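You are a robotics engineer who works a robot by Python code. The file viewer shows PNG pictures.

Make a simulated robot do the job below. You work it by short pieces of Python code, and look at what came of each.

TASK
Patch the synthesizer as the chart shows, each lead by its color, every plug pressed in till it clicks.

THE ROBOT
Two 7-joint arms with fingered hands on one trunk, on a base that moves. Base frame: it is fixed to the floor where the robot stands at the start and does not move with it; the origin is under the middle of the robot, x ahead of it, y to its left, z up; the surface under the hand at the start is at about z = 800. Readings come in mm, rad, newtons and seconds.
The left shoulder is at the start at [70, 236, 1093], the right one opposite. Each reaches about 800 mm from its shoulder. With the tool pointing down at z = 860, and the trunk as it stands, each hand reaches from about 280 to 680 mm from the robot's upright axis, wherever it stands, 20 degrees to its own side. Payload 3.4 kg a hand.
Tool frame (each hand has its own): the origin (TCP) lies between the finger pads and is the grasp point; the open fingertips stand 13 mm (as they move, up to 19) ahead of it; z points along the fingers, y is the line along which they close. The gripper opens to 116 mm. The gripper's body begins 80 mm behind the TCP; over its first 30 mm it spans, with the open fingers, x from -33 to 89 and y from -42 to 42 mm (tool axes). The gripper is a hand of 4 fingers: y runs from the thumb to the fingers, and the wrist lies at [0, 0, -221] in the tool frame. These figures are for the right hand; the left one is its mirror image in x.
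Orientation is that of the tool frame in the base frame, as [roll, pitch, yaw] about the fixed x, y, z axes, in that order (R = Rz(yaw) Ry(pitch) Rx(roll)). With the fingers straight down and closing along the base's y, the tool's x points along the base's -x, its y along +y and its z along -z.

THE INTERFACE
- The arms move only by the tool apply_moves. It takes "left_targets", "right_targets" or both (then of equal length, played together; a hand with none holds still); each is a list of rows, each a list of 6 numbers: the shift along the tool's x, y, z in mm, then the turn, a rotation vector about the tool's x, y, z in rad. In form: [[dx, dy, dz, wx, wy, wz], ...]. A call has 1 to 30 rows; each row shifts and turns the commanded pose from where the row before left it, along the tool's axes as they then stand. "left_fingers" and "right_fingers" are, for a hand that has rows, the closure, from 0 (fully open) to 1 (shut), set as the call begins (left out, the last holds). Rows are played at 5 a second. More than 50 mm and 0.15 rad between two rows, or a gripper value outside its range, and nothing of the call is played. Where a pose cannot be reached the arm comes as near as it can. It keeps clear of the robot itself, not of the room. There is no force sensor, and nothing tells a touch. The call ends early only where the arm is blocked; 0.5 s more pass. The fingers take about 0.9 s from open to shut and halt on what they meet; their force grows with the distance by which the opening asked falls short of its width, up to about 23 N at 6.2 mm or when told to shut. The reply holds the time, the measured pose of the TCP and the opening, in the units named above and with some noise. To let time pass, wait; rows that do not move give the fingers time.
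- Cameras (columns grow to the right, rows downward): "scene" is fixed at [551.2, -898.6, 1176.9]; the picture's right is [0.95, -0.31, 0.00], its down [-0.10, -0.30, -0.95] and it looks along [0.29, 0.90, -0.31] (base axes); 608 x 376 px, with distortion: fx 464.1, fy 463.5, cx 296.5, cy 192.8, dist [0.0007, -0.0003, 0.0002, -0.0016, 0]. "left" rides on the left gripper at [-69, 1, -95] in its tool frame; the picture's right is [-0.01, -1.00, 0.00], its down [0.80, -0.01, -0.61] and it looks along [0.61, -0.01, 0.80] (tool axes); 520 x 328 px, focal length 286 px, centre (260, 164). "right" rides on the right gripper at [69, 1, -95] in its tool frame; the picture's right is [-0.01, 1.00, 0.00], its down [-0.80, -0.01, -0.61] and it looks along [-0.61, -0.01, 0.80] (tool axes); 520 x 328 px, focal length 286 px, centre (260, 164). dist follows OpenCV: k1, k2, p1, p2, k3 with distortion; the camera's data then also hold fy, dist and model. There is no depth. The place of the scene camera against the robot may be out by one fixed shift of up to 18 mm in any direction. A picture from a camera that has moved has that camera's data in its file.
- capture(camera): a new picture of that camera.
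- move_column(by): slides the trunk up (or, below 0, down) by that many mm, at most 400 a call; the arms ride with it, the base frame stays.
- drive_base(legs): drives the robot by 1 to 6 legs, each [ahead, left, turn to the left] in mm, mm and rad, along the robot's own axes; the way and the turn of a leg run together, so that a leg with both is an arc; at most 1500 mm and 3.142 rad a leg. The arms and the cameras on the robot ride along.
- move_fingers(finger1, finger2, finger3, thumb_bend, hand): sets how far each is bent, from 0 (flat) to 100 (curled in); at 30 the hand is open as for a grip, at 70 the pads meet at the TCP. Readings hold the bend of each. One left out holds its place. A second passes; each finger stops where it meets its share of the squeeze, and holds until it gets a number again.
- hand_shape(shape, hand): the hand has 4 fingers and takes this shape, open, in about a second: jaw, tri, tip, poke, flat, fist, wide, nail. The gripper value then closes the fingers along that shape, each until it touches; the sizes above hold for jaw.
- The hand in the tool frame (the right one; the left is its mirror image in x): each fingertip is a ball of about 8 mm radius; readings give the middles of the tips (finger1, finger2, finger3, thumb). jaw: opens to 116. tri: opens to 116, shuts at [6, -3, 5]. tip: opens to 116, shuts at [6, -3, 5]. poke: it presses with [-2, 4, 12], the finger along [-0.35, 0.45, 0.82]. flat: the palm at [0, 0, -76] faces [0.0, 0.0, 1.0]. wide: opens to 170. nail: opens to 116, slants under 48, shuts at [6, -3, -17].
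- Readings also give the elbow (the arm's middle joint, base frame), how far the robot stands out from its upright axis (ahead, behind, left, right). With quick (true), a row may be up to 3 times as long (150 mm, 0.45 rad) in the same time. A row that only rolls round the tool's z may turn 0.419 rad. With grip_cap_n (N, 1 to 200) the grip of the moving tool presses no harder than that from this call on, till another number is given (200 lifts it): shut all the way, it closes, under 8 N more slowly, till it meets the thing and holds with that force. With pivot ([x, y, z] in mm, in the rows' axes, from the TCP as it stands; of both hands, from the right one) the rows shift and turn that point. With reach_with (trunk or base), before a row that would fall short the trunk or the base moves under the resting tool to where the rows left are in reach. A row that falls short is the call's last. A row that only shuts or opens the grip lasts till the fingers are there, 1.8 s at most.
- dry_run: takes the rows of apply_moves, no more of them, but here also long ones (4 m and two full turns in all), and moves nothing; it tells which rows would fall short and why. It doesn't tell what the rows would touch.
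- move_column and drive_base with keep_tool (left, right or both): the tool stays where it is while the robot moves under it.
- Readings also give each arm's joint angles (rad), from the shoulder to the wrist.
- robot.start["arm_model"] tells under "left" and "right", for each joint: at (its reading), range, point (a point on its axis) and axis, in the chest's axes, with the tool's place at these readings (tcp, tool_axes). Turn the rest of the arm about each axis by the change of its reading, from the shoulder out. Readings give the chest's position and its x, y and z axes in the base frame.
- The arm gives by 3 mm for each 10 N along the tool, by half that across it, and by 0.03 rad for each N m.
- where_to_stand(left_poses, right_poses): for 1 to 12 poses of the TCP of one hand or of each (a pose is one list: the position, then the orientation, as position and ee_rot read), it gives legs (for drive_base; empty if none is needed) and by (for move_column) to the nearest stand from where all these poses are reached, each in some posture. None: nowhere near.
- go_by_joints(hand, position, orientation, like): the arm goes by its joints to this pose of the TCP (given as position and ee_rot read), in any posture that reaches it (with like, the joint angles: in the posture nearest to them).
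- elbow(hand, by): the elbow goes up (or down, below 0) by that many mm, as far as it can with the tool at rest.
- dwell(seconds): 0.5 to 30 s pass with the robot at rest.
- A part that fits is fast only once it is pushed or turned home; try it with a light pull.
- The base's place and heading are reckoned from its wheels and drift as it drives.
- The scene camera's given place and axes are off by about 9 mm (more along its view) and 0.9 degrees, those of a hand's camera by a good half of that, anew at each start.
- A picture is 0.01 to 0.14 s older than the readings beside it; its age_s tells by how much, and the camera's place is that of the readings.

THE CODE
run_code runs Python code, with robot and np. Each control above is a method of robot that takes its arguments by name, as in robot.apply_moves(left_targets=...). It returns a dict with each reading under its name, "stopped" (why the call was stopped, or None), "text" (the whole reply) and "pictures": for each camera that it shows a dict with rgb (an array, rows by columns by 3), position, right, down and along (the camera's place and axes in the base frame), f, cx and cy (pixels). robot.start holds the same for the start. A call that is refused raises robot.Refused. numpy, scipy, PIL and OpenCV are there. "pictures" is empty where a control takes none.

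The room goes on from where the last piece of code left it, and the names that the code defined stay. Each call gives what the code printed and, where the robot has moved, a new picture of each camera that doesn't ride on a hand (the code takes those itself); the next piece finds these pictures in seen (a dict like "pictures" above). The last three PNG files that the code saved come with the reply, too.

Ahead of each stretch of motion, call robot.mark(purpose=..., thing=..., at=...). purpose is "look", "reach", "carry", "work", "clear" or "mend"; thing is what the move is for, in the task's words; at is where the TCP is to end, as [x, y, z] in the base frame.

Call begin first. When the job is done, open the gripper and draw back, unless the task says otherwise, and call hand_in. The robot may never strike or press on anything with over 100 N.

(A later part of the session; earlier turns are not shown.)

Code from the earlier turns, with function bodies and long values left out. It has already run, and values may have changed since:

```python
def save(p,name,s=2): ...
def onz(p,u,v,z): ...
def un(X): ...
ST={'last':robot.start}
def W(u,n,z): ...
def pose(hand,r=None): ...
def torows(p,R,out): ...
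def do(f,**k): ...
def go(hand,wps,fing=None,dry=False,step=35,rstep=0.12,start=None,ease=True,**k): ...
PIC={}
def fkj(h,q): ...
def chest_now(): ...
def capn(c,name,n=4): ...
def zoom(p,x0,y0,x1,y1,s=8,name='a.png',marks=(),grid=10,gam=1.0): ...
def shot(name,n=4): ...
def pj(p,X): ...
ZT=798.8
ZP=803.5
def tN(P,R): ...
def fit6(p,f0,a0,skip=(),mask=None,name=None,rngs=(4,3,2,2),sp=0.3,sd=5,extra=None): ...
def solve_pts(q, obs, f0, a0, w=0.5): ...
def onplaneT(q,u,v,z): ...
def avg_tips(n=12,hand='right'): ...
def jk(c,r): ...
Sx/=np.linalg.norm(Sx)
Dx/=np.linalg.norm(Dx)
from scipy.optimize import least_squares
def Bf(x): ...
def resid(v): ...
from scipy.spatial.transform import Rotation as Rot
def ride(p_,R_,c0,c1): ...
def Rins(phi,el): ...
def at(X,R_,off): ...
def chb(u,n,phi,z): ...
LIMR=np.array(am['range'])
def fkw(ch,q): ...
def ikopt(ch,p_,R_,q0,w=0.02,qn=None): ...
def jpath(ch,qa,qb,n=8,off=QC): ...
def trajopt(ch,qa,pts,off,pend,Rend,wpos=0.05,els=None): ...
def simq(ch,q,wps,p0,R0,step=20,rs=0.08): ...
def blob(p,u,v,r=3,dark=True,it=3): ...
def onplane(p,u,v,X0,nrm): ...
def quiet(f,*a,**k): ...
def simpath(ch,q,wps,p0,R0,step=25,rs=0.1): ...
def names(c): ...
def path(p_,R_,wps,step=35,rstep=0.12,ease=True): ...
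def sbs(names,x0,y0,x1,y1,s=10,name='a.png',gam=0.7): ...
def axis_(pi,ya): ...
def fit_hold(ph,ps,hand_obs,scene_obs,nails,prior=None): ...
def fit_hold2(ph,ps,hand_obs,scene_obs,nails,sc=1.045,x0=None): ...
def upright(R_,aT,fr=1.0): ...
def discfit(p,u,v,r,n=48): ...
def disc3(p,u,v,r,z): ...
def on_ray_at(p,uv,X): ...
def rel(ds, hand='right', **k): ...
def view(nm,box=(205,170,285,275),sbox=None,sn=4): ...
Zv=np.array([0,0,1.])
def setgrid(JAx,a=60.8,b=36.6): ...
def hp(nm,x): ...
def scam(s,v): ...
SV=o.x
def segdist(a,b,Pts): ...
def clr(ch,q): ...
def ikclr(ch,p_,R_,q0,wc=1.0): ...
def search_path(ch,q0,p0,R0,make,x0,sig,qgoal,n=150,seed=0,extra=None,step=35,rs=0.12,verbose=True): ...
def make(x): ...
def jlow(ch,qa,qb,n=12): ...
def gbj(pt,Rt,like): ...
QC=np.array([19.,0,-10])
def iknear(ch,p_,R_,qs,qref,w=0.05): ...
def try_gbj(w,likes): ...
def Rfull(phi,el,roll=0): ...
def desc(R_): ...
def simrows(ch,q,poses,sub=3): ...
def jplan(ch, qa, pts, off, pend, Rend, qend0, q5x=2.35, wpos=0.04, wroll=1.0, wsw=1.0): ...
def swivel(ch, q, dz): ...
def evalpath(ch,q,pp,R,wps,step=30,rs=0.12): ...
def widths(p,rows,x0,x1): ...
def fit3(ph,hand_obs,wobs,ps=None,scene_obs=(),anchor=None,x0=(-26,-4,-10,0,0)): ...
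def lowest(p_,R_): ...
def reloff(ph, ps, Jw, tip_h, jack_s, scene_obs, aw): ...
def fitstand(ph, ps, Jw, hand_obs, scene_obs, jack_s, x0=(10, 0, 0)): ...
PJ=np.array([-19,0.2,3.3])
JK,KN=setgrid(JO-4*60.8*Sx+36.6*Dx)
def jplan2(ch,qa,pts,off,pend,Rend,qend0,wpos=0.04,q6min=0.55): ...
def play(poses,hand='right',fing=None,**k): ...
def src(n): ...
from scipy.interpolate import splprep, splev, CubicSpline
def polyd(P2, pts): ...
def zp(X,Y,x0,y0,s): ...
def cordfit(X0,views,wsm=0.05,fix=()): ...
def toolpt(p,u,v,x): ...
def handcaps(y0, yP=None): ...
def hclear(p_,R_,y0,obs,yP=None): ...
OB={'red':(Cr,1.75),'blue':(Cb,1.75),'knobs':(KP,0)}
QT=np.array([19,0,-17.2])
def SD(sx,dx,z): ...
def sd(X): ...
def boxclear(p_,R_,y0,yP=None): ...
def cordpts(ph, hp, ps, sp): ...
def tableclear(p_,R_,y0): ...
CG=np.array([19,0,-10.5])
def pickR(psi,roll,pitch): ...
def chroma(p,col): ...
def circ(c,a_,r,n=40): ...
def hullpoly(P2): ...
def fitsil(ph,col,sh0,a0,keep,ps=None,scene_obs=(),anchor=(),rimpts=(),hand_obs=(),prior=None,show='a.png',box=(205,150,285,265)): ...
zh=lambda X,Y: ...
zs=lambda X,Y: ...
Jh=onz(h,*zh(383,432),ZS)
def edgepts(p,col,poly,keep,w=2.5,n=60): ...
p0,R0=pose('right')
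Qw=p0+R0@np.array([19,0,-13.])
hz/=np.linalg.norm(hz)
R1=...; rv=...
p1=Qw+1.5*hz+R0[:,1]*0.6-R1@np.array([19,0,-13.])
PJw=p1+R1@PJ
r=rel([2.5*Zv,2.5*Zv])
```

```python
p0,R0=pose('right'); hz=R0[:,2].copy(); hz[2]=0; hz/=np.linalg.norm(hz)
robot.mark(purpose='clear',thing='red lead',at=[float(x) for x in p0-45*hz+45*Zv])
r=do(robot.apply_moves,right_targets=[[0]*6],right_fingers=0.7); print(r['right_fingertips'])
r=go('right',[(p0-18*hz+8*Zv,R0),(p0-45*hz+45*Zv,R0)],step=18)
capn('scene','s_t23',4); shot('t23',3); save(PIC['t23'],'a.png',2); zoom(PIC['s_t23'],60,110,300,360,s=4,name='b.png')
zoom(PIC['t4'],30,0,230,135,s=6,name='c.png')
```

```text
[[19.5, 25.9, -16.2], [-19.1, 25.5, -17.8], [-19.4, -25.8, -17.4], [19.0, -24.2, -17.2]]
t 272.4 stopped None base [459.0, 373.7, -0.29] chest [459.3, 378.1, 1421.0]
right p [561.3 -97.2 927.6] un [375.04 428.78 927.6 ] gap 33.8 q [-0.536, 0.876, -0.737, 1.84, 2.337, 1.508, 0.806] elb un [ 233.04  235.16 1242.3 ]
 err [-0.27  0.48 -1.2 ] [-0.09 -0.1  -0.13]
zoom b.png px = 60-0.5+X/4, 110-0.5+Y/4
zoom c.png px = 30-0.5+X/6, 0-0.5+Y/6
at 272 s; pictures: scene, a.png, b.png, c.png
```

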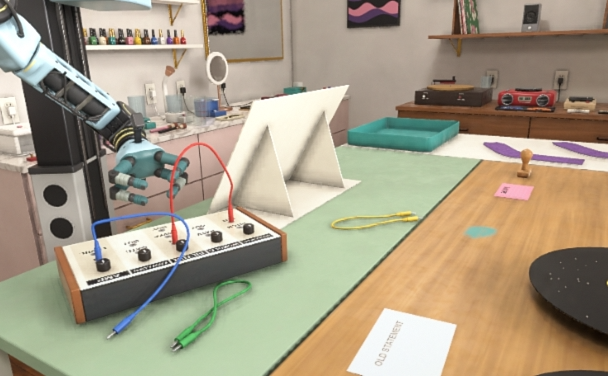

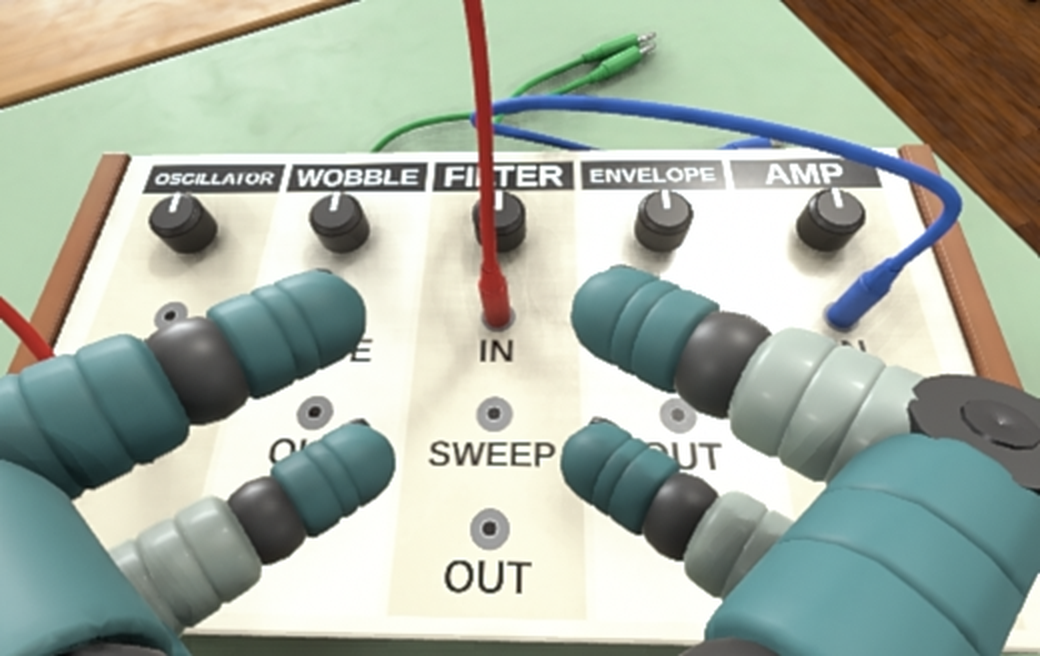

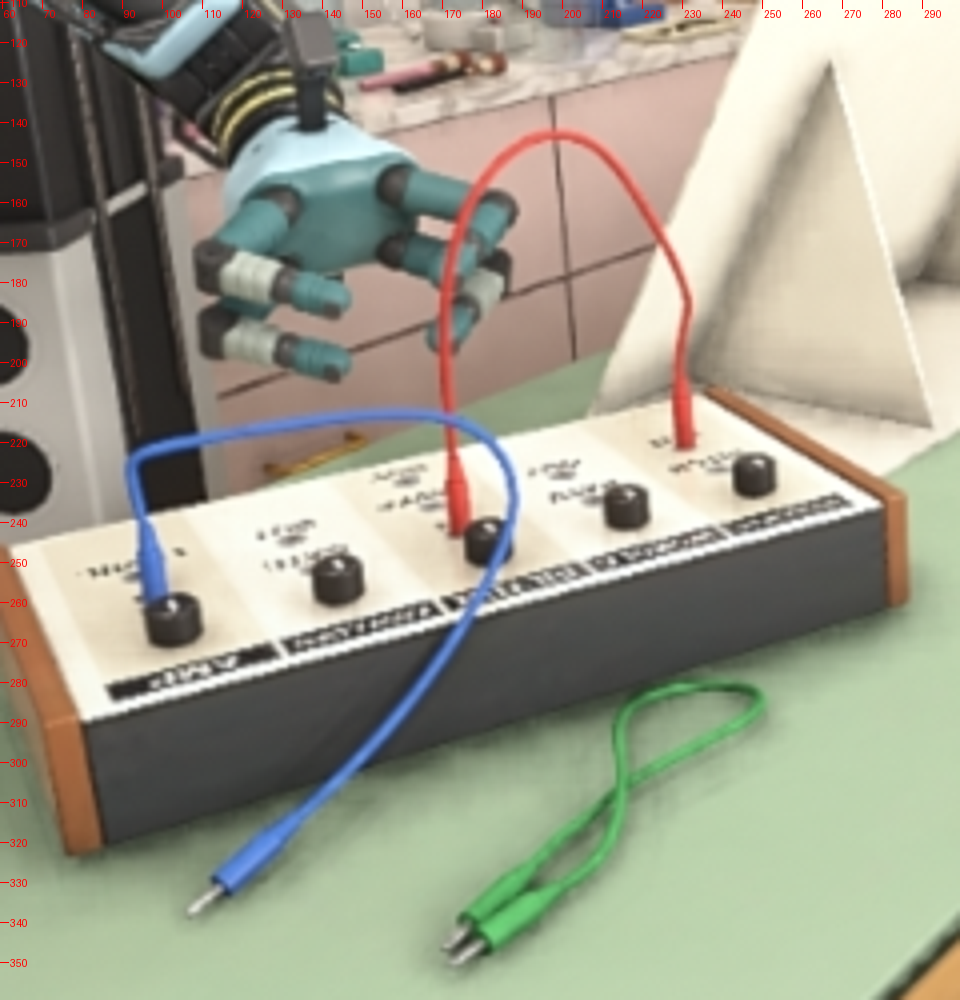

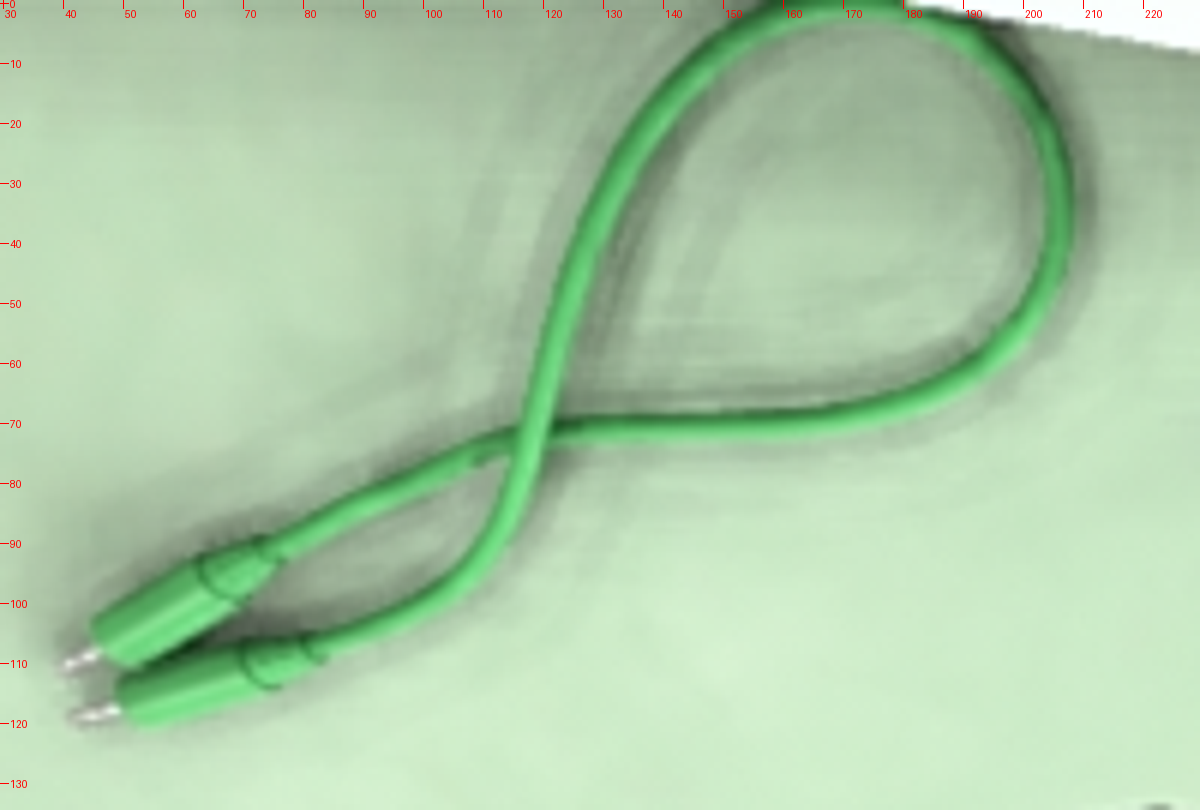

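```python
h4=PIC['t4']; z4=lambda X,Y:zp(X,Y,30,0,6)
Go={k:onz(h4,*z4(*v),z) for k,(v,z) in {'tip':((74,717),ZP),'front':((135,702),ZP),'sh':((262,664),ZP),'rel':((316,652),ZP)}.items()}
Gi={k:onz(h4,*z4(*v),z) for k,(v,z) in {'tip':((68,665),ZP),'front':((117,642),ZP),'sh':((222,580),ZP),'rel':((270,552),ZP)}.items()}
Co=np.array([onz(h4,*z4(*v),z) for v,z in [((316,652),803.5),((380,628),803.8),((440,598),804),((485,558),804.3),((513,505),804.6),((533,432),804.6),((553,345),803),((590,230),801.5),((660,110),801),((740,35),801)]])
Ci=np.array([onz(h4,*z4(*v),z) for v,z in [((270,552),803.5),((340,518),803),((410,483),802),((480,450),801),((533,435),800.6),((620,428),800.6),((800,422),800.6),((950,388),800.6),((1040,300),800.6),((1058,190),800.6),((1000,65),800.6),((860,8),800.6)]])
for k in Go: print(k,un(Go[k]).round(1),un(Gi[k]).round(1))
Lo=np.r_[0,np.cumsum(np.linalg.norm(np.diff(Co,axis=0),axis=1))]
for X,L in zip(Co,Lo): print(round(L,1),un(X).round(1),abs(polyd(Ci[:,:2],[X[:2]])).round(1))
s23=scam(PIC['s_t23'],SV)
ra=np.array([zp(X,Y,60,110,4) for X,Y in [(452,440),(447,340),(453,260),(475,195),(510,150),(555,135),(600,152),(640,200),(675,265),(688,310),(682,370)]])
nrm=np.cross(JK['oout']-JK['fin'],Zv); nrm/=np.linalg.norm(nrm)
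RA=np.array([onplane(s23,*x,JK['fin'],nrm) for x in ra]); RA=np.vstack([JK['fin'],RA,JK['oout']]); 
def dens(P_,d=4):
    L=np.r_[0,np.cumsum(np.linalg.norm(np.diff(P_,axis=0),axis=1))]; t=np.arange(0,L[-1],d); return np.stack([np.interp(t,L,P_[:,k]) for k in range(3)],1)
print([un(x).round(0) for x in RA]); OB['red']=(dens(RA),3)
ch=chest_now(); q=np.array(ST['last']['right_joint angles'])
Qg=np.array([np.interp(19,Lo,Co[:,k]) for k in range(3)])
for psi in (275,285):
  Rg=pickR(psi,0,-14); wg=at(Qg,Rg,CG)
  for dz in (60,110):
    c2=(ch[0]-dz*Zv,ch[1])
    for q0 in ([0,0.7,0,0.8,-2.3,1.3,2.7],[0.5,1.2,-1.2,0.8,-1.5,1.0,2.9],[0.5,1.2,-1.5,0.8,1.5,-1.0,0.2]):
        qq,e,m=iknear(c2,*wg,np.array(q0),np.array(q0)); print(psi,dz,qq.round(2),round(e,2),round(m,2))
```

```text
tip [196.4 630.6 803.5] [202.4 622.2 803.5]
front [208.2 630.9 803.5] [213.  620.8 803.5]
sh [233.2 630.5 803.5] [236.7 616.  803.5]
rel [243.2 631.  803.5] [247.1 614.  803.5]
0.0 [243.2 631.  803.5] [17.5]
13.0 [256.1 629.9 803.8] [17.]
25.8 [268.7 627.8 804. ] [16.6]
37.6 [279.8 623.6 804.3] [13.9]
49.0 [289.1 617.  804.6] [8.2]
62.2 [298.4 607.7 804.6] [1.8]
76.1 [307.6 597.3 803. ] [13.6]
94.4 [320.6 584.7 801.5] [28.7]
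115.0 [337.9 573.5 801. ] [32.]
130.9 [352.9 568.1 801. ] [16.8]
[array([359., 463., 856.]), array([363., 464., 894.]), array([366., 464., 937.]), array([373., 465., 969.]), array([386., 467., 993.]), array([ 405.,  469., 1008.]), array([ 428.,  473., 1010.]), array([450., 476., 999.]), array([470., 479., 974.]), array([487., 481., 940.]), array([493., 482., 917.]), array([487., 481., 890.]), array([485., 481., 856.])]
275 60 [ 0.54  0.69  0.05  0.2  -2.76  0.94  2.98] 0.19 0.03
275 60 [ 0.76  0.77 -2.24  0.2  -0.64  0.78  3.  ] 0.19 0.0
275 60 [ 0.64  0.79 -1.29  0.2   1.6  -0.84 -0.09] 0.19 0.16
275 110 [ 0.22  0.66  0.37  0.79 -2.86  1.29  3.  ] 0.98 0.0
275 110 [ 0.76  0.75 -1.39  0.03 -1.43  0.97  2.92] 4.37 0.0
275 110 [ 0.66  1.16 -1.41  0.82  1.51 -0.89  0.25] 0.0 0.78
285 60 [ 0.4   0.73 -0.11  0.4  -2.56  0.96  2.89] 0.0 0.11
285 60 [ 0.54  0.88 -1.07  0.4  -1.77  0.83  3.  ] 0.0 0.0
285 60 [ 0.62  0.9  -1.38  0.4   1.62 -0.78 -0.13] 0.0 0.37
285 110 [ 0.13  0.74  0.2   0.86 -2.68  1.23  2.95] 0.0 0.05
285 110 [ 0.12  0.8   0.08  0.86 -2.57  1.21  3.  ] 0.0 0.0
285 110 [ 0.65  1.18 -1.41  0.86  1.49 -0.83  0.12] 0.0 0.83
at 272 s; pictures: none, as the robot has not moved
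```

```python
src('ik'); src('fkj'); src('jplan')
def jplan3(ch,qa,pts,off,pend,Rend,qend0,wpos=0.03,wnull=6,wend=0.0,obs=None,y0=20,x0=None):
    n=len(pts)+1
    x0=np.array([qa+(qend0-qa)*(i+1)/n for i in range(n)]) if x0 is None else x0
    def f(x):
        Qs=np.vstack([qa,x.reshape(n,7)]); D=np.diff(Qs,axis=0)
        e=[(D*np.array([1.5,1.5,1.5,1,1,1,1])).ravel(), 1.5*np.diff(Qs,2,axis=0).ravel()]
        for i in range(n):
            Jm=fkj('right',(Qs[i]+Qs[i+1])/2)[3]; nv=np.linalg.svd(Jm)[2][-1]; e.append(wnull*nv*(nv@D[i]))
        for i in range(n-1):
            a,b,_=fkw(ch,Qs[i+1]); e.append((a+b@off-pts[i])*wpos*np.array([1,1,2]))
        a,b,_=fkw(ch,Qs[-1]); e.append((a-pend)); e.append(Rot.from_matrix(b@Rend.T).as_rotvec()*200); e.append(wend*(Qs[-1]-qend0))
        m=np.minimum(Qs-LIMR[:,0],LIMR[:,1]-Qs); e.append((0.5*np.exp(-3*m)).ravel())
        return np.concatenate(e)
    o=least_squares(f,x0.ravel(),max_nfev=25); return o.x.reshape(n,7)
def showplan(ch,Qp,off=QC):
    for x in Qp:
        a,b,_=fkw(ch,x); print(x.round(2),un(a+b@off).round(0),'z',un(b[:,2]).round(2),'x',un(b[:,0]).round(2))
p0,R0=pose('right'); Rg=pickR(277,0,-14); wg=at(Qg,Rg,CG); wpre=(wg[0]-30*Rg[:,2]+110*Zv,Rg)
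print(un(p0+R0@QC),un(wpre[0]+Rg@QC))
qe,e,m=iknear(ch,*wpre,np.array([0.6,1.16,-1.4,0.8,1.5,-0.9,0.25]),np.array([0.5,1.0,-1.0,0.8,1.7,-0.9,0.25])); print(qe.round(2),e,m)
pts_=[W(*a) for a in [(355,428,980),(325,445,1000),(295,475,1010),(275,515,1010),(265,555,1000),(262,595,980)]]
Qp=jplan3(ch,q,pts_,QC,*wpre,qe); showplan(ch,Qp)
wps=[fkw(ch,x)[:2] for x in Qp[:-1]]+[wpre]
poses,Qs,e,m,dq=evalpath(ch,q,p0,R0,wps,step=30,rs=0.12); print(e,m.min(),dq,len(poses)); print(Qs[::2].round(2))
print([min(hclear(a,b,25,{k:OB[k]})[k] for a,b in poses) for k in ('red','blue')])
```

```text
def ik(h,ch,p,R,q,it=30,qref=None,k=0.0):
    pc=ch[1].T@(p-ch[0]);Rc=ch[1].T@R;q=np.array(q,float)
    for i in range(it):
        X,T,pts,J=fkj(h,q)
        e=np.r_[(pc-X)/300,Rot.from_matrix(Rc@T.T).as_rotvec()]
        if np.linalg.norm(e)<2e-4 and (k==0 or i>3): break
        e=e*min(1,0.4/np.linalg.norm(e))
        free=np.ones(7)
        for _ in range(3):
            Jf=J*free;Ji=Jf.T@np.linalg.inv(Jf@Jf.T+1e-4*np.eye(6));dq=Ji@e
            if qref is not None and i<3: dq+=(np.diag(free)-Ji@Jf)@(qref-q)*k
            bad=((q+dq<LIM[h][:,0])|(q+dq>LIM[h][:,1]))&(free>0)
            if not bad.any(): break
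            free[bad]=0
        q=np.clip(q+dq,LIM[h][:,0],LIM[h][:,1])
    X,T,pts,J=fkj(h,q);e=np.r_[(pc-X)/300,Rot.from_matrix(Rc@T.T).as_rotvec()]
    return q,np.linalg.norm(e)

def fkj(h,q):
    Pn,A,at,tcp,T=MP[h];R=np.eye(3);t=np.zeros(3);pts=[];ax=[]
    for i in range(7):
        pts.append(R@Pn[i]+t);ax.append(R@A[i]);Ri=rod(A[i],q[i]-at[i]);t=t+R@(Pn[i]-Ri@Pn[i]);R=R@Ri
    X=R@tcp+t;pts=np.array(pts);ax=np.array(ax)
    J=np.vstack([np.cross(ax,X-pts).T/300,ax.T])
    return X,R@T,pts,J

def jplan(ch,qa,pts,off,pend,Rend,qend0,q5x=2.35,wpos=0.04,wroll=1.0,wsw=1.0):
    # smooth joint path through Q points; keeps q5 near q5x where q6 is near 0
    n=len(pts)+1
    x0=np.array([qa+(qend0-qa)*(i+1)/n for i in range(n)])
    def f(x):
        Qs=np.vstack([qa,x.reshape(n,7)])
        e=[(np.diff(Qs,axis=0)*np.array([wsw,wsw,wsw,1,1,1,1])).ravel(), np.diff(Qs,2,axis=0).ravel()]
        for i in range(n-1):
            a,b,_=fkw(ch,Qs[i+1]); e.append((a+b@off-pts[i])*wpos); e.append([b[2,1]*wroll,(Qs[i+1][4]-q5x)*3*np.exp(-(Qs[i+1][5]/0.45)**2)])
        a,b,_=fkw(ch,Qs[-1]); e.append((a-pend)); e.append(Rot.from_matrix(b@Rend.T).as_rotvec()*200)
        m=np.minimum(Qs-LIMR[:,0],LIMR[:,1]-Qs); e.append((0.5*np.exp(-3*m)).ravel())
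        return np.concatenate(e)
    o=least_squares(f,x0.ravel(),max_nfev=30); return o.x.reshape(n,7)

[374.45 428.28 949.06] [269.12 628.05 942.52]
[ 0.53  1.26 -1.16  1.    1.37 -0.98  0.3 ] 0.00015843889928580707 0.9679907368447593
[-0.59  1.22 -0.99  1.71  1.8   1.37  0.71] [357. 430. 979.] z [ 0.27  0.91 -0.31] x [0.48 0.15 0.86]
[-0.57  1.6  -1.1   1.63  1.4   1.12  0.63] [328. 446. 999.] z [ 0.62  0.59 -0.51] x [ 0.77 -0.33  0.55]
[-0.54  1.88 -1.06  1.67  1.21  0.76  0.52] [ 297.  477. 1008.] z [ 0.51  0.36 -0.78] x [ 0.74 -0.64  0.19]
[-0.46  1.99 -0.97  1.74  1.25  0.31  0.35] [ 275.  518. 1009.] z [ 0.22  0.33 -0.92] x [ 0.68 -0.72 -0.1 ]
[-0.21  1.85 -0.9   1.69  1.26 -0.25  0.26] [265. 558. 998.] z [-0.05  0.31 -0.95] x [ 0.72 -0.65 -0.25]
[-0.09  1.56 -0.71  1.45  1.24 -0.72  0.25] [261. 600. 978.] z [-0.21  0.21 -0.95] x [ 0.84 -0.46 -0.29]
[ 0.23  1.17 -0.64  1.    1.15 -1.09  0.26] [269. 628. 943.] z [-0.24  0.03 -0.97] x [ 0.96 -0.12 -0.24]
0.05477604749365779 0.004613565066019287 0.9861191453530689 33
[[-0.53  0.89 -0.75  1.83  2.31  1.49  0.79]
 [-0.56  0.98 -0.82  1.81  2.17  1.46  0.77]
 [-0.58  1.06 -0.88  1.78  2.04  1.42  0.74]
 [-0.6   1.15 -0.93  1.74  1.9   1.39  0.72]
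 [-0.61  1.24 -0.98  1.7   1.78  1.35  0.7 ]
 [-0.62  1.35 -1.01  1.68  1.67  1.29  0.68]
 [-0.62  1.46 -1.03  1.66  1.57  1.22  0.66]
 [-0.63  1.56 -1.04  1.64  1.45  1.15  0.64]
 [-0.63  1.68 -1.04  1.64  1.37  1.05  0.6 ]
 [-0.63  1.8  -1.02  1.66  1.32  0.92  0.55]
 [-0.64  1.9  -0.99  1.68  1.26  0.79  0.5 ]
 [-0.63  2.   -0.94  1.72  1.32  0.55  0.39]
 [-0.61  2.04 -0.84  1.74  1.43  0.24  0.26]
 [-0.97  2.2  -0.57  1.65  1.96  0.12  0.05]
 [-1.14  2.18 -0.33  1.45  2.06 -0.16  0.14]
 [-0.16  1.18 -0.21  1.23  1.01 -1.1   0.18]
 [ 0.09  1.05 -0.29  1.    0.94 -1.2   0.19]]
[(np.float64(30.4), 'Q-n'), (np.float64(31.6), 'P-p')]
at 272 s; pictures: none, as the robot has not moved
```

```python
def jplan4(ch,qa,pts,off,pend,Rend,qend0,q5x,wpos=0.03,wnull=6,wend=0.0,x0=None):
    n=len(pts)+1
    x0=np.array([qa+(qend0-qa)*(i+1)/n for i in range(n)]) if x0 is None else x0
    def f(x):
        Qs=np.vstack([qa,x.reshape(n,7)]); D=np.diff(Qs,axis=0)
        e=[(D*np.array([1.5,1.5,1.5,1,1,1,1])).ravel(), 1.5*np.diff(Qs,2,axis=0).ravel()]
        for i in range(n):
            qm=(Qs[i]+Qs[i+1])/2; Jm=fkj('right',qm)[3]; nv=np.linalg.svd(Jm)[2][-1]; e.append(wnull*nv*(nv@D[i]))
            e.append([(Qs[i+1][4]-q5x)*3*np.exp(-(Qs[i+1][5]/0.5)**2)])
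        for i in range(n-1):
            a,b,_=fkw(ch,Qs[i+1]); e.append((a+b@off-pts[i])*wpos*np.array([1,1,2]))
        a,b,_=fkw(ch,Qs[-1]); e.append((a-pend)); e.append(Rot.from_matrix(b@Rend.T).as_rotvec()*200); e.append(wend*(Qs[-1]-qend0))
        m=np.minimum(Qs-LIMR[:,0],LIMR[:,1]-Qs); e.append((0.5*np.exp(-3*m)).ravel())
        return np.concatenate(e)
    o=least_squares(f,x0.ravel(),max_nfev=25); return o.x.reshape(n,7)
def jposes(ch,qa,Qp,step=30,rs=0.12,ease=True):
    # rows along a spline through the joint path
    A=np.vstack([qa,Qp]); cs=CubicSpline(np.arange(len(A)),A,bc_type='natural'); ts=np.linspace(0,len(A)-1,200); F=[fkw(ch,cs(t))[:2] for t in ts]
    d=[max(np.linalg.norm(F[i+1][0]-F[i][0])/step,Rot.from_matrix(F[i+1][1]@F[i][1].T).magnitude()/rs) for i in range(199)]
    c=np.r_[0,np.cumsum(d)]; n=int(np.ceil(c[-1]+1)); w=np.ones(n); w[0]=w[-1]=0.5; cc=np.cumsum(w)/w.sum()*c[-1]
    return [fkw(ch,cs(np.interp(x,c,ts)))[:2] for x in cc]
def smin(q): return np.linalg.svd(fkj('right',q)[3])[1][-1]
for q5x in (2.3,2.6):
    Qp=jplan4(ch,q,pts_,QC,*wpre,qe,q5x); showplan(ch,Qp)
    poses=jposes(ch,q,Qp); Qs,e=simrows(ch,q,poses,sub=2)
    print(len(poses),e,np.abs(np.diff(Qs,axis=0)).max(),Qs[-1].round(2),'smin %.3f'%min(smin(x) for x in Qs),[min(hclear(a,b,25,{k:OB[k]})[k] for a,b in poses) for k in ('red','blue')])
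    print(Qs[::3].round(2))
```

```text
[-0.63  1.35 -0.88  2.03  2.31  1.3   0.6 ] [357. 431. 979.] z [-0.    0.82 -0.57] x [0.36 0.53 0.77]
[-0.64  1.76 -0.96  2.12  2.38  1.02  0.52] [327. 448. 998.] z [ 0.09  0.67 -0.74] x [0.7  0.48 0.52]
[-0.59  2.   -0.98  2.08  2.41  0.65  0.62] [ 296.  477. 1009.] z [ 0.06  0.49 -0.87] x [0.79 0.51 0.35]
[-0.46  2.02 -0.97  1.91  2.29  0.25  0.77] [ 275.  516. 1009.] z [ 0.05  0.35 -0.94] x [0.79 0.55 0.25]
[-0.16  1.83 -0.99  1.62  2.14 -0.26  0.63] [266. 558. 998.] z [ 0.06  0.2  -0.98] x [0.88 0.45 0.15]
[-0.05  1.56 -0.77  1.3   1.77 -0.71  0.44] [263. 598. 978.] z [-0.02  0.09 -1.  ] x [ 0.99  0.17 -0.  ]
[ 0.3   1.2  -0.78  1.    1.21 -1.06  0.27] [269. 628. 943.] z [-0.24  0.03 -0.97] x [ 0.96 -0.12 -0.24]
23 9.733180106025108e-05 0.4482602147543172 [ 0.44  1.24 -1.02  1.    1.31 -1.    0.3 ] smin 0.052 [(np.float64(28.0), 'Q-n'), (np.float64(52.1), 'P+n')]
[[-0.55  0.91 -0.75  1.86  2.33  1.49  0.79]
 [-0.62  1.14 -0.8   1.95  2.31  1.39  0.67]
 [-0.69  1.4  -0.84  2.05  2.31  1.27  0.57]
 [-0.73  1.72 -0.88  2.12  2.37  1.08  0.54]
 [-0.69  2.07 -0.9   2.05  2.37  0.6   0.74]
 [ 0.12  1.81 -1.21  1.64  1.94 -0.29  0.79]
 [ 0.22  1.58 -1.06  1.33  1.81 -0.68  0.46]
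 [ 0.4   1.29 -1.01  1.04  1.39 -0.96  0.31]]
[-0.64  1.36 -0.85  2.06  2.38  1.29  0.63] [357. 431. 979.] z [-0.03  0.8  -0.59] x [0.3  0.57 0.76]
[-0.64  1.78 -0.92  2.16  2.5   1.01  0.59] [326. 448. 998.] z [ 0.04  0.64 -0.77] x [0.59 0.61 0.53]
[-0.57  2.01 -0.95  2.12  2.59  0.62  0.71] [ 295.  477. 1009.] z [ 0.01  0.46 -0.89] x [0.61 0.7  0.37]
[-0.42  2.01 -0.98  1.92  2.51  0.2   0.86] [ 275.  517. 1009.] z [ 0.04  0.32 -0.95] x [0.56 0.78 0.29]
[-0.14  1.82 -1.    1.59  2.37 -0.31  0.67] [267. 559. 998.] z [ 0.11  0.16 -0.98] x [0.71 0.67 0.19]
[-0.03  1.55 -0.79  1.25  1.91 -0.74  0.45] [263. 596. 979.] z [ 0.04  0.05 -1.  ] x [0.95 0.31 0.06]
[ 0.32  1.21 -0.82  1.    1.23 -1.05  0.28] [269. 628. 943.] z [-0.24  0.03 -0.97] x [ 0.96 -0.12 -0.24]
24 0.00019825364589827853 0.3907944612385684 [ 0.43  1.24 -1.    1.    1.3  -1.01  0.29] smin 0.097 [(np.float64(27.2), 'Q-n'), (np.float64(54.1), 'P+n')]
[[-0.55  0.92 -0.74  1.86  2.34  1.49  0.79]
 [-0.64  1.18 -0.79  1.99  2.35  1.37  0.67]
 [-0.71  1.49 -0.82  2.1   2.41  1.22  0.6 ]
 [-0.72  1.9  -0.86  2.17  2.55  0.91  0.65]
 [-0.46  2.02 -0.94  1.88  2.33  0.16  1.06]
 [ 0.11  1.74 -1.13  1.5   2.2  -0.46  0.67]
 [ 0.17  1.56 -1.    1.26  1.93 -0.73  0.45]
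 [ 0.32  1.35 -0.97  1.08  1.52 -0.92  0.34]]
at 272 s; pictures: none, as the robot has not moved
```

```python
rows=torows(p0,R0,poses); txt=robot.dry_run(right_targets=rows[:30])['text']; print(txt)
if 'every row is in reach' in txt:
    robot.mark(purpose='reach',thing='green lead, first plug',at=[float(x) for x in wg[0]])
    r=play(poses,fing=0.88)
    capn('scene','s_u0',2); shot('u0',3); save(PIC['u0'],'a.png',2)
```

```text
every row is in reach
right fingertips at the last pose, as now bent (base frame): [[623.0, -334.0, 950.0], [598.0, -361.0, 959.0], [562.0, -326.0, 959.0], [587.0, -299.0, 950.0]]
t 278.4 None [248.8 628.2 937.1] [248.4 630.6 937.4] [0.403, 1.264, -0.981, 1.045, 1.3, -1.011, 0.314]
at 278 s; pictures: scene, a.png
```

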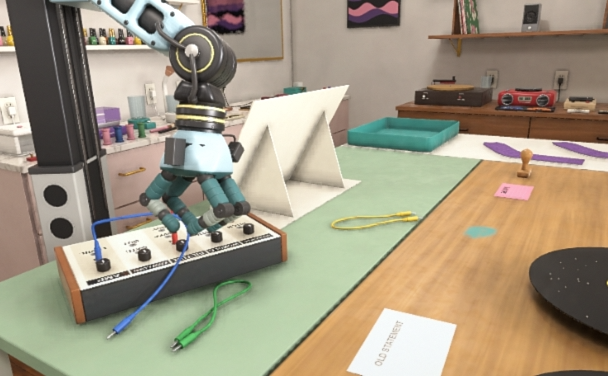

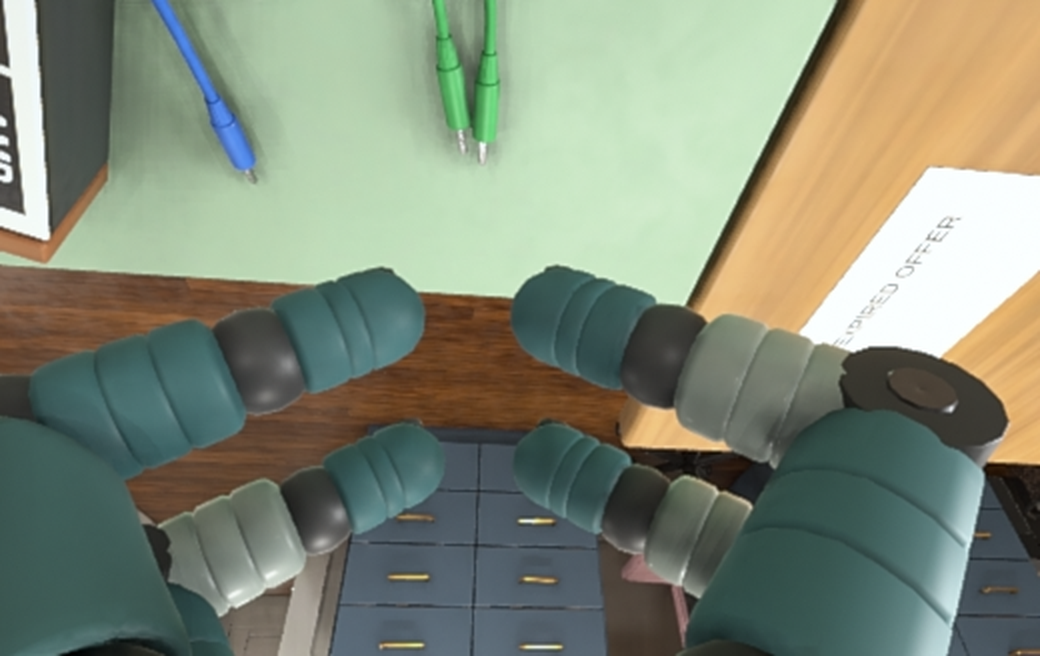

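```python
print(hclear(*wg,15,OB),boxclear(*wg,15),tableclear(*wg,15))
r=do(robot.move_column,by=-110); print(r['stopped'],un(np.array(r['right_position'])),r['right_fingertips'])
capn('scene','s_u1',3); shot('u1',4); zoom(PIC['u1'],170,20,310,200,s=6,name='a.png',grid=10); zoom(PIC['s_u1'],150,260,270,360,s=8,name='b.png')
```

```text
{'red': (np.float64(129.9), 'Q-p'), 'blue': (np.float64(21.4), 'Q-p'), 'knobs': (np.float64(77.1), 'cam')} (np.float64(48.1), 'Q-p') (np.float64(0.2), 'Q-n')
None [248.38 628.73 827.7 ] [[18.9, 14.8, -17.8], [-18.4, 15.3, -17.0], [-18.4, -14.4, -17.4], [19.5, -15.3, -16.7]]
zoom a.png px = 170-0.5+X/6, 20-0.5+Y/6
zoom b.png px = 150-0.5+X/8, 260-0.5+Y/8
at 280 s; pictures: scene, a.png, b.png
```

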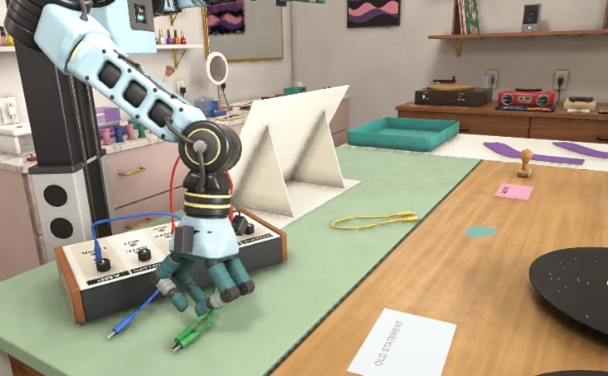

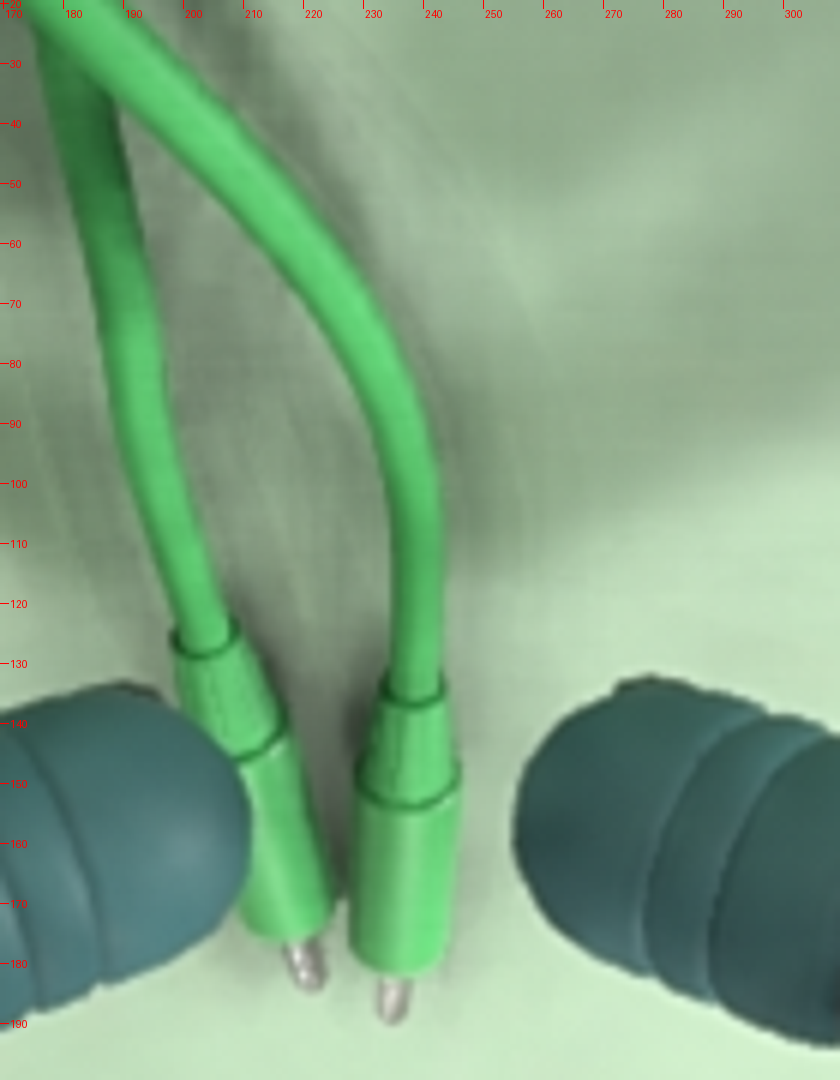

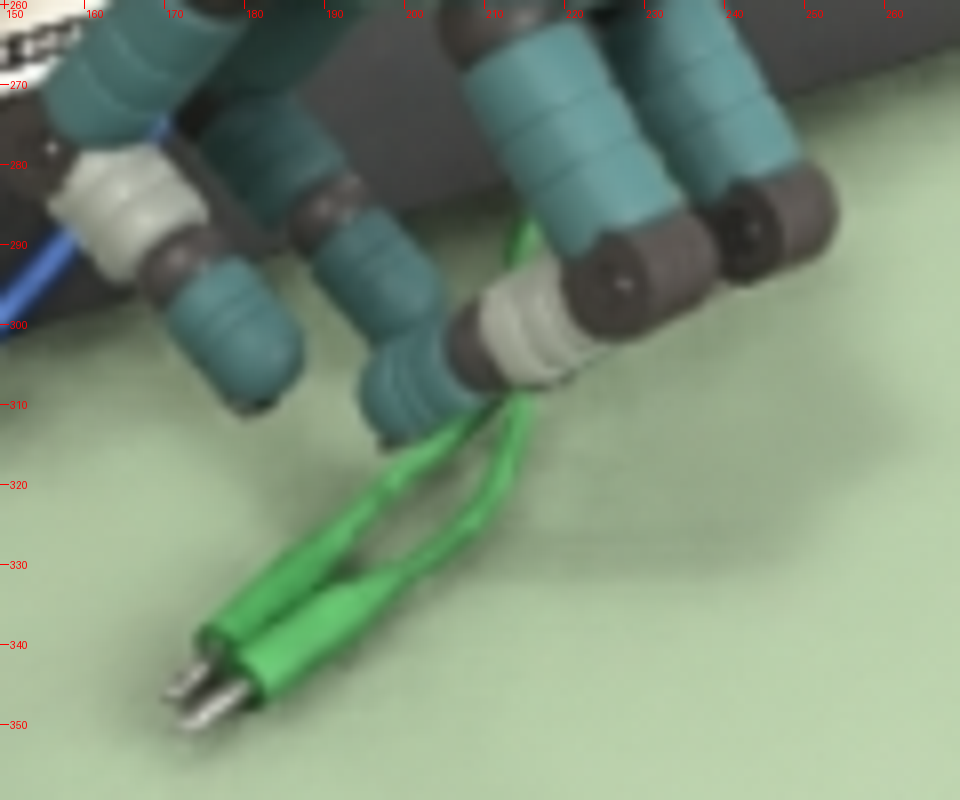

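```python
h=PIC['u1']; zh=lambda X,Y:np.array(zp(X,Y,170,20,6)); s=scam(PIC['s_t23'],SV)
zoom(PIC['s_t23'],165,300,225,355,s=16,name='b.png',grid=5)
sho=onz(h,*zh(408,775),ZP); fro=onz(h,*zh(398,943),ZP); print(un(sho),un(fro),np.linalg.norm(sho-fro))
wpx=(461-356)/6; print('depth by width',9.5*h['f']/wpx,(sho-h['position'])@h['along'])
t_,R_=h['t'],h['R']
a0=R_.T@(fro-sho); a0/=np.linalg.norm(a0)
shT,aT=fitsil(h,'green',R_.T@(sho-t_),a0,lambda x:x[1]>152 and (x[0]>228.5 or x[1]<163),rimpts=[zh(365,793),zh(385,806),zh(410,809),zh(435,803),zh(452,788)],hand_obs=[(36.3,zh(392,1008),0.6)],box=(200,110,270,200))
print(un(t_+R_@shT),un(t_+R_@(shT+24*aT)))
```

```text
zoom b.png px = 165-0.5+X/16, 300-0.5+Y/16
[233.79 628.23 803.5 ] [208.71 628.8  803.5 ] 25.08059963415839
depth by width 155.04000000000002 147.6899753003509
edge rms 0.12 n 32 other [-0.4 -0.6 -0.   0.7  1.7  0.6  0.3  0.   0. ]
sh [-7.9 -2.1 28.1] pitch 12.4 yaw -6.0 off [0. 0.] tip [-44.8  -6.1  36.3] world axis (Sx,Dx) [-51.5  25.1]
zoom a.png px = 200-0.5+X/9, 110-0.5+Y/9
[234.05 628.3  802.9 ] [210.07 628.8  803.65]
at 280 s; pictures: b.png, a.png
```

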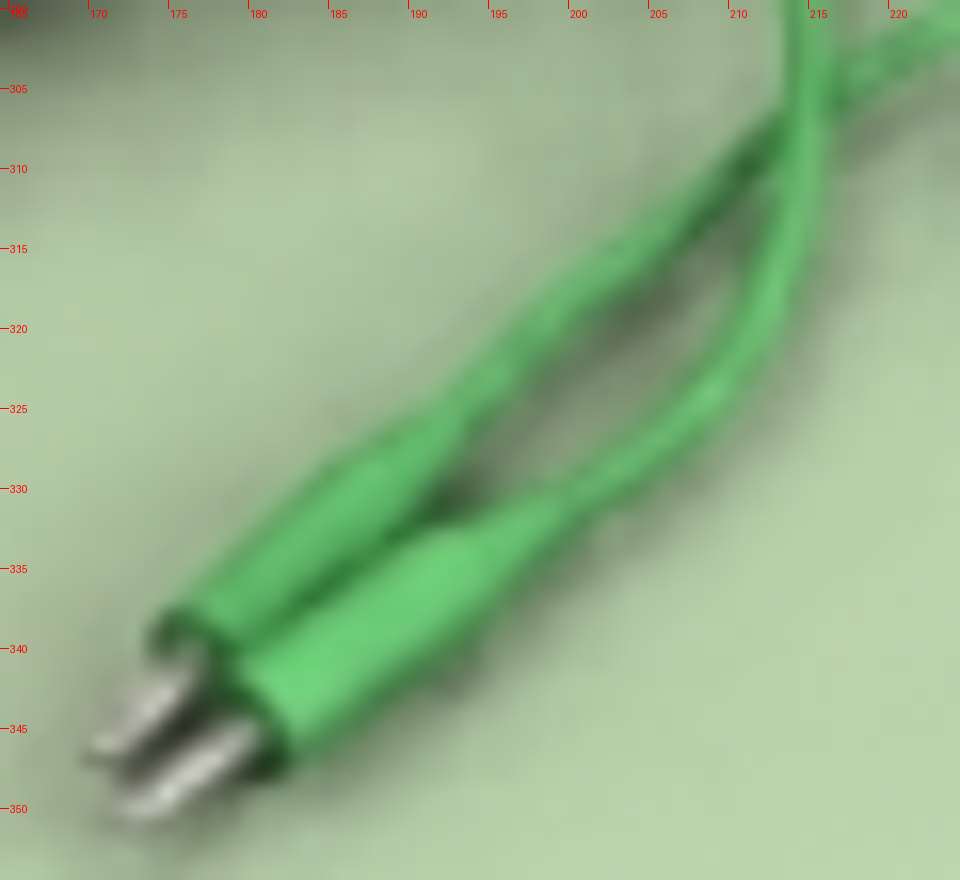

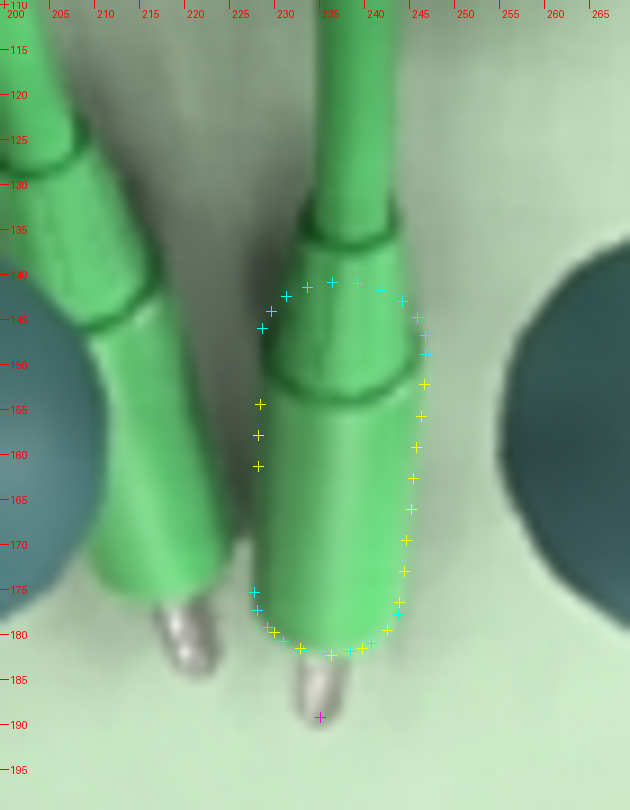

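```python
zs=lambda X,Y:np.array(zp(X,Y,165,300,16))
relw=onz(h,*zh(414,687),ZP); offs=pj(s,relw)-zs(552,512); print(un(relw),offs, pj(s,t_+R_@(shT+24*aT))-zs(255,730),pj(s,t_+R_@(shT+36.3*aT))-zs(140,805))
Cg=cordpts(h,[zh(*a) for a in [(414,687),(417,600),(417,520),(405,435),(372,345),(320,255),(240,160)]],s,[zs(*a)+offs for a in [(552,512),(600,482),(650,448),(700,405),(740,355),(772,290),(792,210),(805,120)]])
Lg=np.r_[0,np.cumsum(np.linalg.norm(np.diff(Cg,axis=0),axis=1))]
Cin=np.array([onz(h,*zh(*a),z) for a,z in [((205,635),803.5),((180,565),803),((155,490),802.5),((135,400),802),((125,300),801.5),((100,200),801)]])
for X,L in zip(Cg,Lg): print(round(L,1),un(X).round(1),abs(polyd(Cin[:,:2],[X[:2]])).round(1))
print([un(x).round(1) for x in Cin])
```

```text
[244.72 628.04 803.5 ] [0.46 2.63] [-0.05  3.21] [-0.11  3.67]
0.0 [244.7 628.  803.5] [17.1]
8.8 [253.5 627.7 802.6] [17.]
40.4 [278.3 626.8 822.1] [20.]
50.0 [277.  625.7 812.7] [18.9]
58.8 [277.4 623.2 804.3] [16.4]
65.3 [281.4 619.5 800.7] [13.2]
73.0 [287.1 614.4 800.2] [9.3]
[array([248.7, 611.4, 803.5]), array([255.4, 609.7, 803. ]), array([262. , 608.1, 802.5]), array([269.4, 607.1, 802. ]), array([277. , 606.8, 801.5]), array([283.8, 605.7, 801. ])]
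at 280 s; pictures: none, as the robot has not moved
```

```python
Cg=np.array([onz(h,*zh(*a),803.2) for a in [(414,687),(417,600),(417,520),(405,435),(372,345),(320,255)]]); Lg=np.r_[0,np.cumsum(np.linalg.norm(np.diff(Cg,axis=0),axis=1))]
Qg=np.array([np.interp(19.5,Lg,Cg[:,k]) for k in range(3)]); print(un(Qg),Lg.round(1))
Rg=pickR(274,0,-16); Bc=Qg.copy(); Bc[2]=ZT+11.5; Bc+=Rg[:,1]*1.3-(Rg[:,2]-Zv*Rg[2,2])*7
wg=at(Bc,Rg,QT); print('cord in tool',(Rg.T@(Qg-wg[0])).round(1),'barrel',(Rg.T@(sho-wg[0])).round(1),(Rg.T@(fro-wg[0])).round(1),'inner',[(Rg.T@(x-wg[0])).round(1) for x in Cin[1:4]])
robot.mark(purpose='reach',thing='green lead, first plug',at=[float(x) for x in wg[0]])
r=go('right',[(wg[0]+12*Zv,Rg),(wg[0]+3*Zv,Rg)],fing=0.92,step=9)
shot('u2',3); capn('scene','s_u2',3); zoom(PIC['u2'],170,70,310,250,s=6,name='a.png',grid=10); zoom(PIC['s_u2'],150,280,250,360,s=9,name='b.png')
```

```text
[263.85 626.81 803.2 ] [ 0.   9.6 17.6 25.3 32.9 40.1]
cord in tool [19.1 -1.3 -9.8] barrel [-9.9 -2.  -1.8] [-34.   -3.2   5.1] inner [array([ 12.2, -19. ,  -7.7]), array([ 18.8, -20.1,  -9. ]), array([ 26.1, -20.6, -10.6])]
t 281.6 stopped None base [459.0, 373.7, -0.29] chest [460.3, 378.9, 1311.5]
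right p [ 584.9 -336.6  802.7] un [242.72 629.68 802.7 ] gap 9.1 q [0.407, 1.14, -0.941, 0.881, 1.225, -1.009, 0.318] elb un [ 283.64  377.02 1193.  ]
 err [-0.09 -0.2   0.7 ] [ 0.11  0.01 -0.05]
zoom a.png px = 170-0.5+X/6, 70-0.5+Y/6
zoom b.png px = 150-0.5+X/9, 280-0.5+Y/9
at 282 s; pictures: scene, a.png, b.png
```

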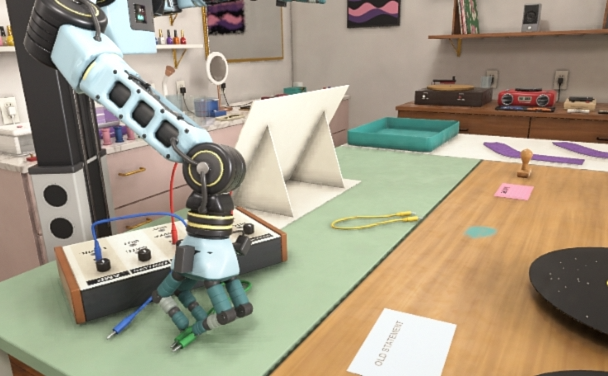

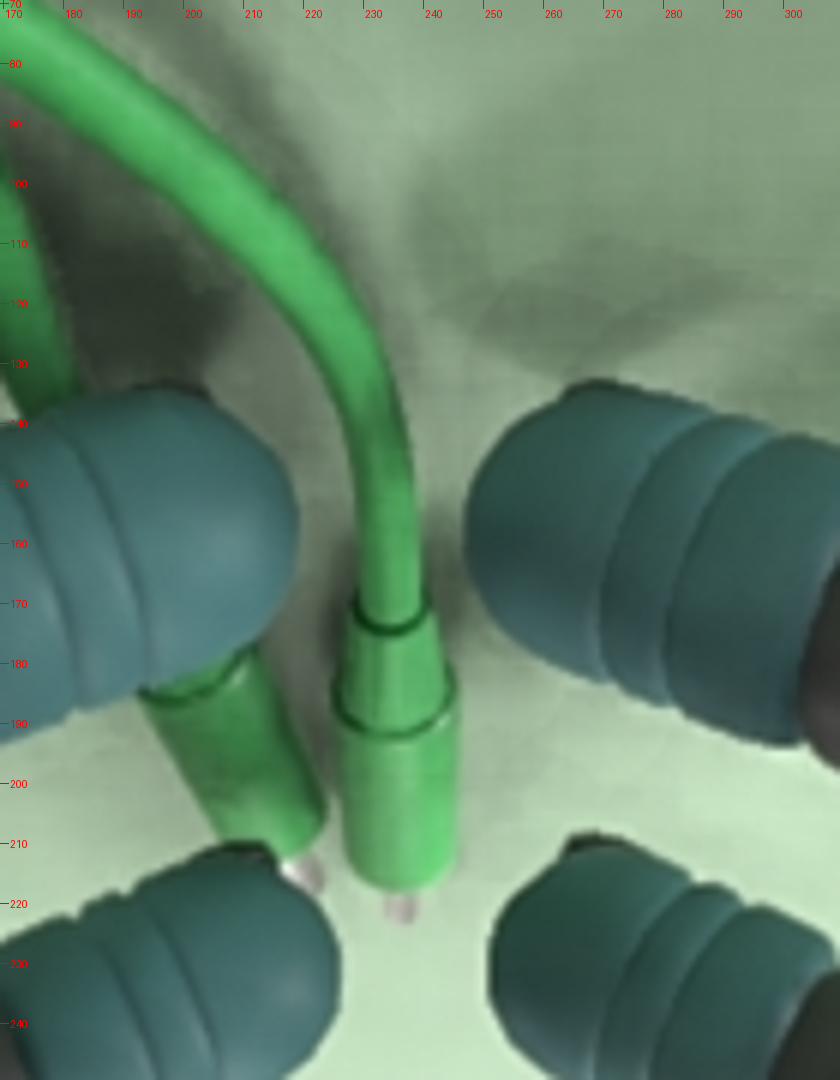

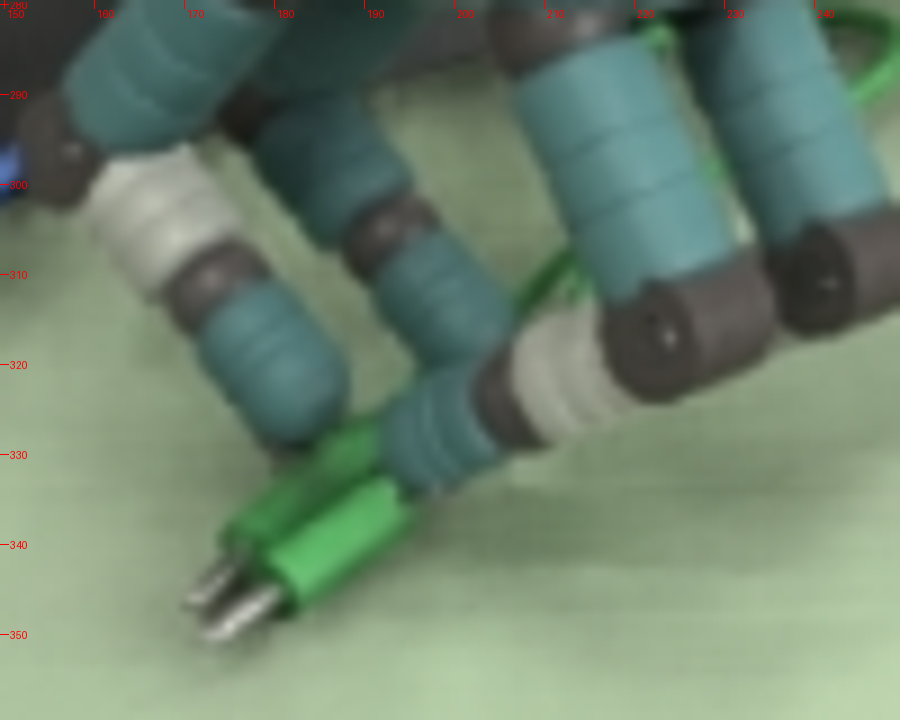

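```python
r=rel([-3.6*Zv])
r=do(robot.apply_moves,right_targets=[[0]*6],right_fingers=1.0,grip_cap_n=20); print(r['right_fingertips'],un(np.array(r['right_position'])))
shot('u3',2); zoom(PIC['u3'],170,70,310,250,s=6,name='a.png',grid=10)
robot.mark(purpose='carry',thing='green lead, plug to ENVELOPE OUT',at=[float(x) for x in JK['envout']+75*Zv])
r=rel([6*Zv,8*Zv,8*Zv,10*Zv,10*Zv])
shot('u4',2); capn('scene','s_u4',3); zoom(PIC['u4'],170,70,310,250,s=6,name='c.png',grid=10); zoom(PIC['s_u4'],140,250,260,360,s=8,name='b.png')
```

```text
t 282.5 None un [244.3 630.3 799.1] tips [[18.8, 12.1, -16.9], [-19.3, 12.8, -16.9], [-19.5, -12.4, -17.5], [19.0, -13.6, -16.9]]
[[19.7, 7.1, -16.3], [-18.4, 5.0, -15.3], [-18.6, -5.8, -15.0], [18.6, -4.8, -15.6]] [244.08 629.75 799.  ]
zoom a.png px = 170-0.5+X/6, 70-0.5+Y/6
t 286.6 None un [243.5 629.7 840.1] tips [[19.7, 7.1, -16.3], [-19.0, 5.6, -15.5], [-19.6, -5.9, -15.9], [18.6, -4.8, -15.6]]
zoom c.png px = 170-0.5+X/6, 70-0.5+Y/6
zoom b.png px = 140-0.5+X/8, 250-0.5+Y/8
at 287 s; pictures: scene, a.png, c.png, b.png
```

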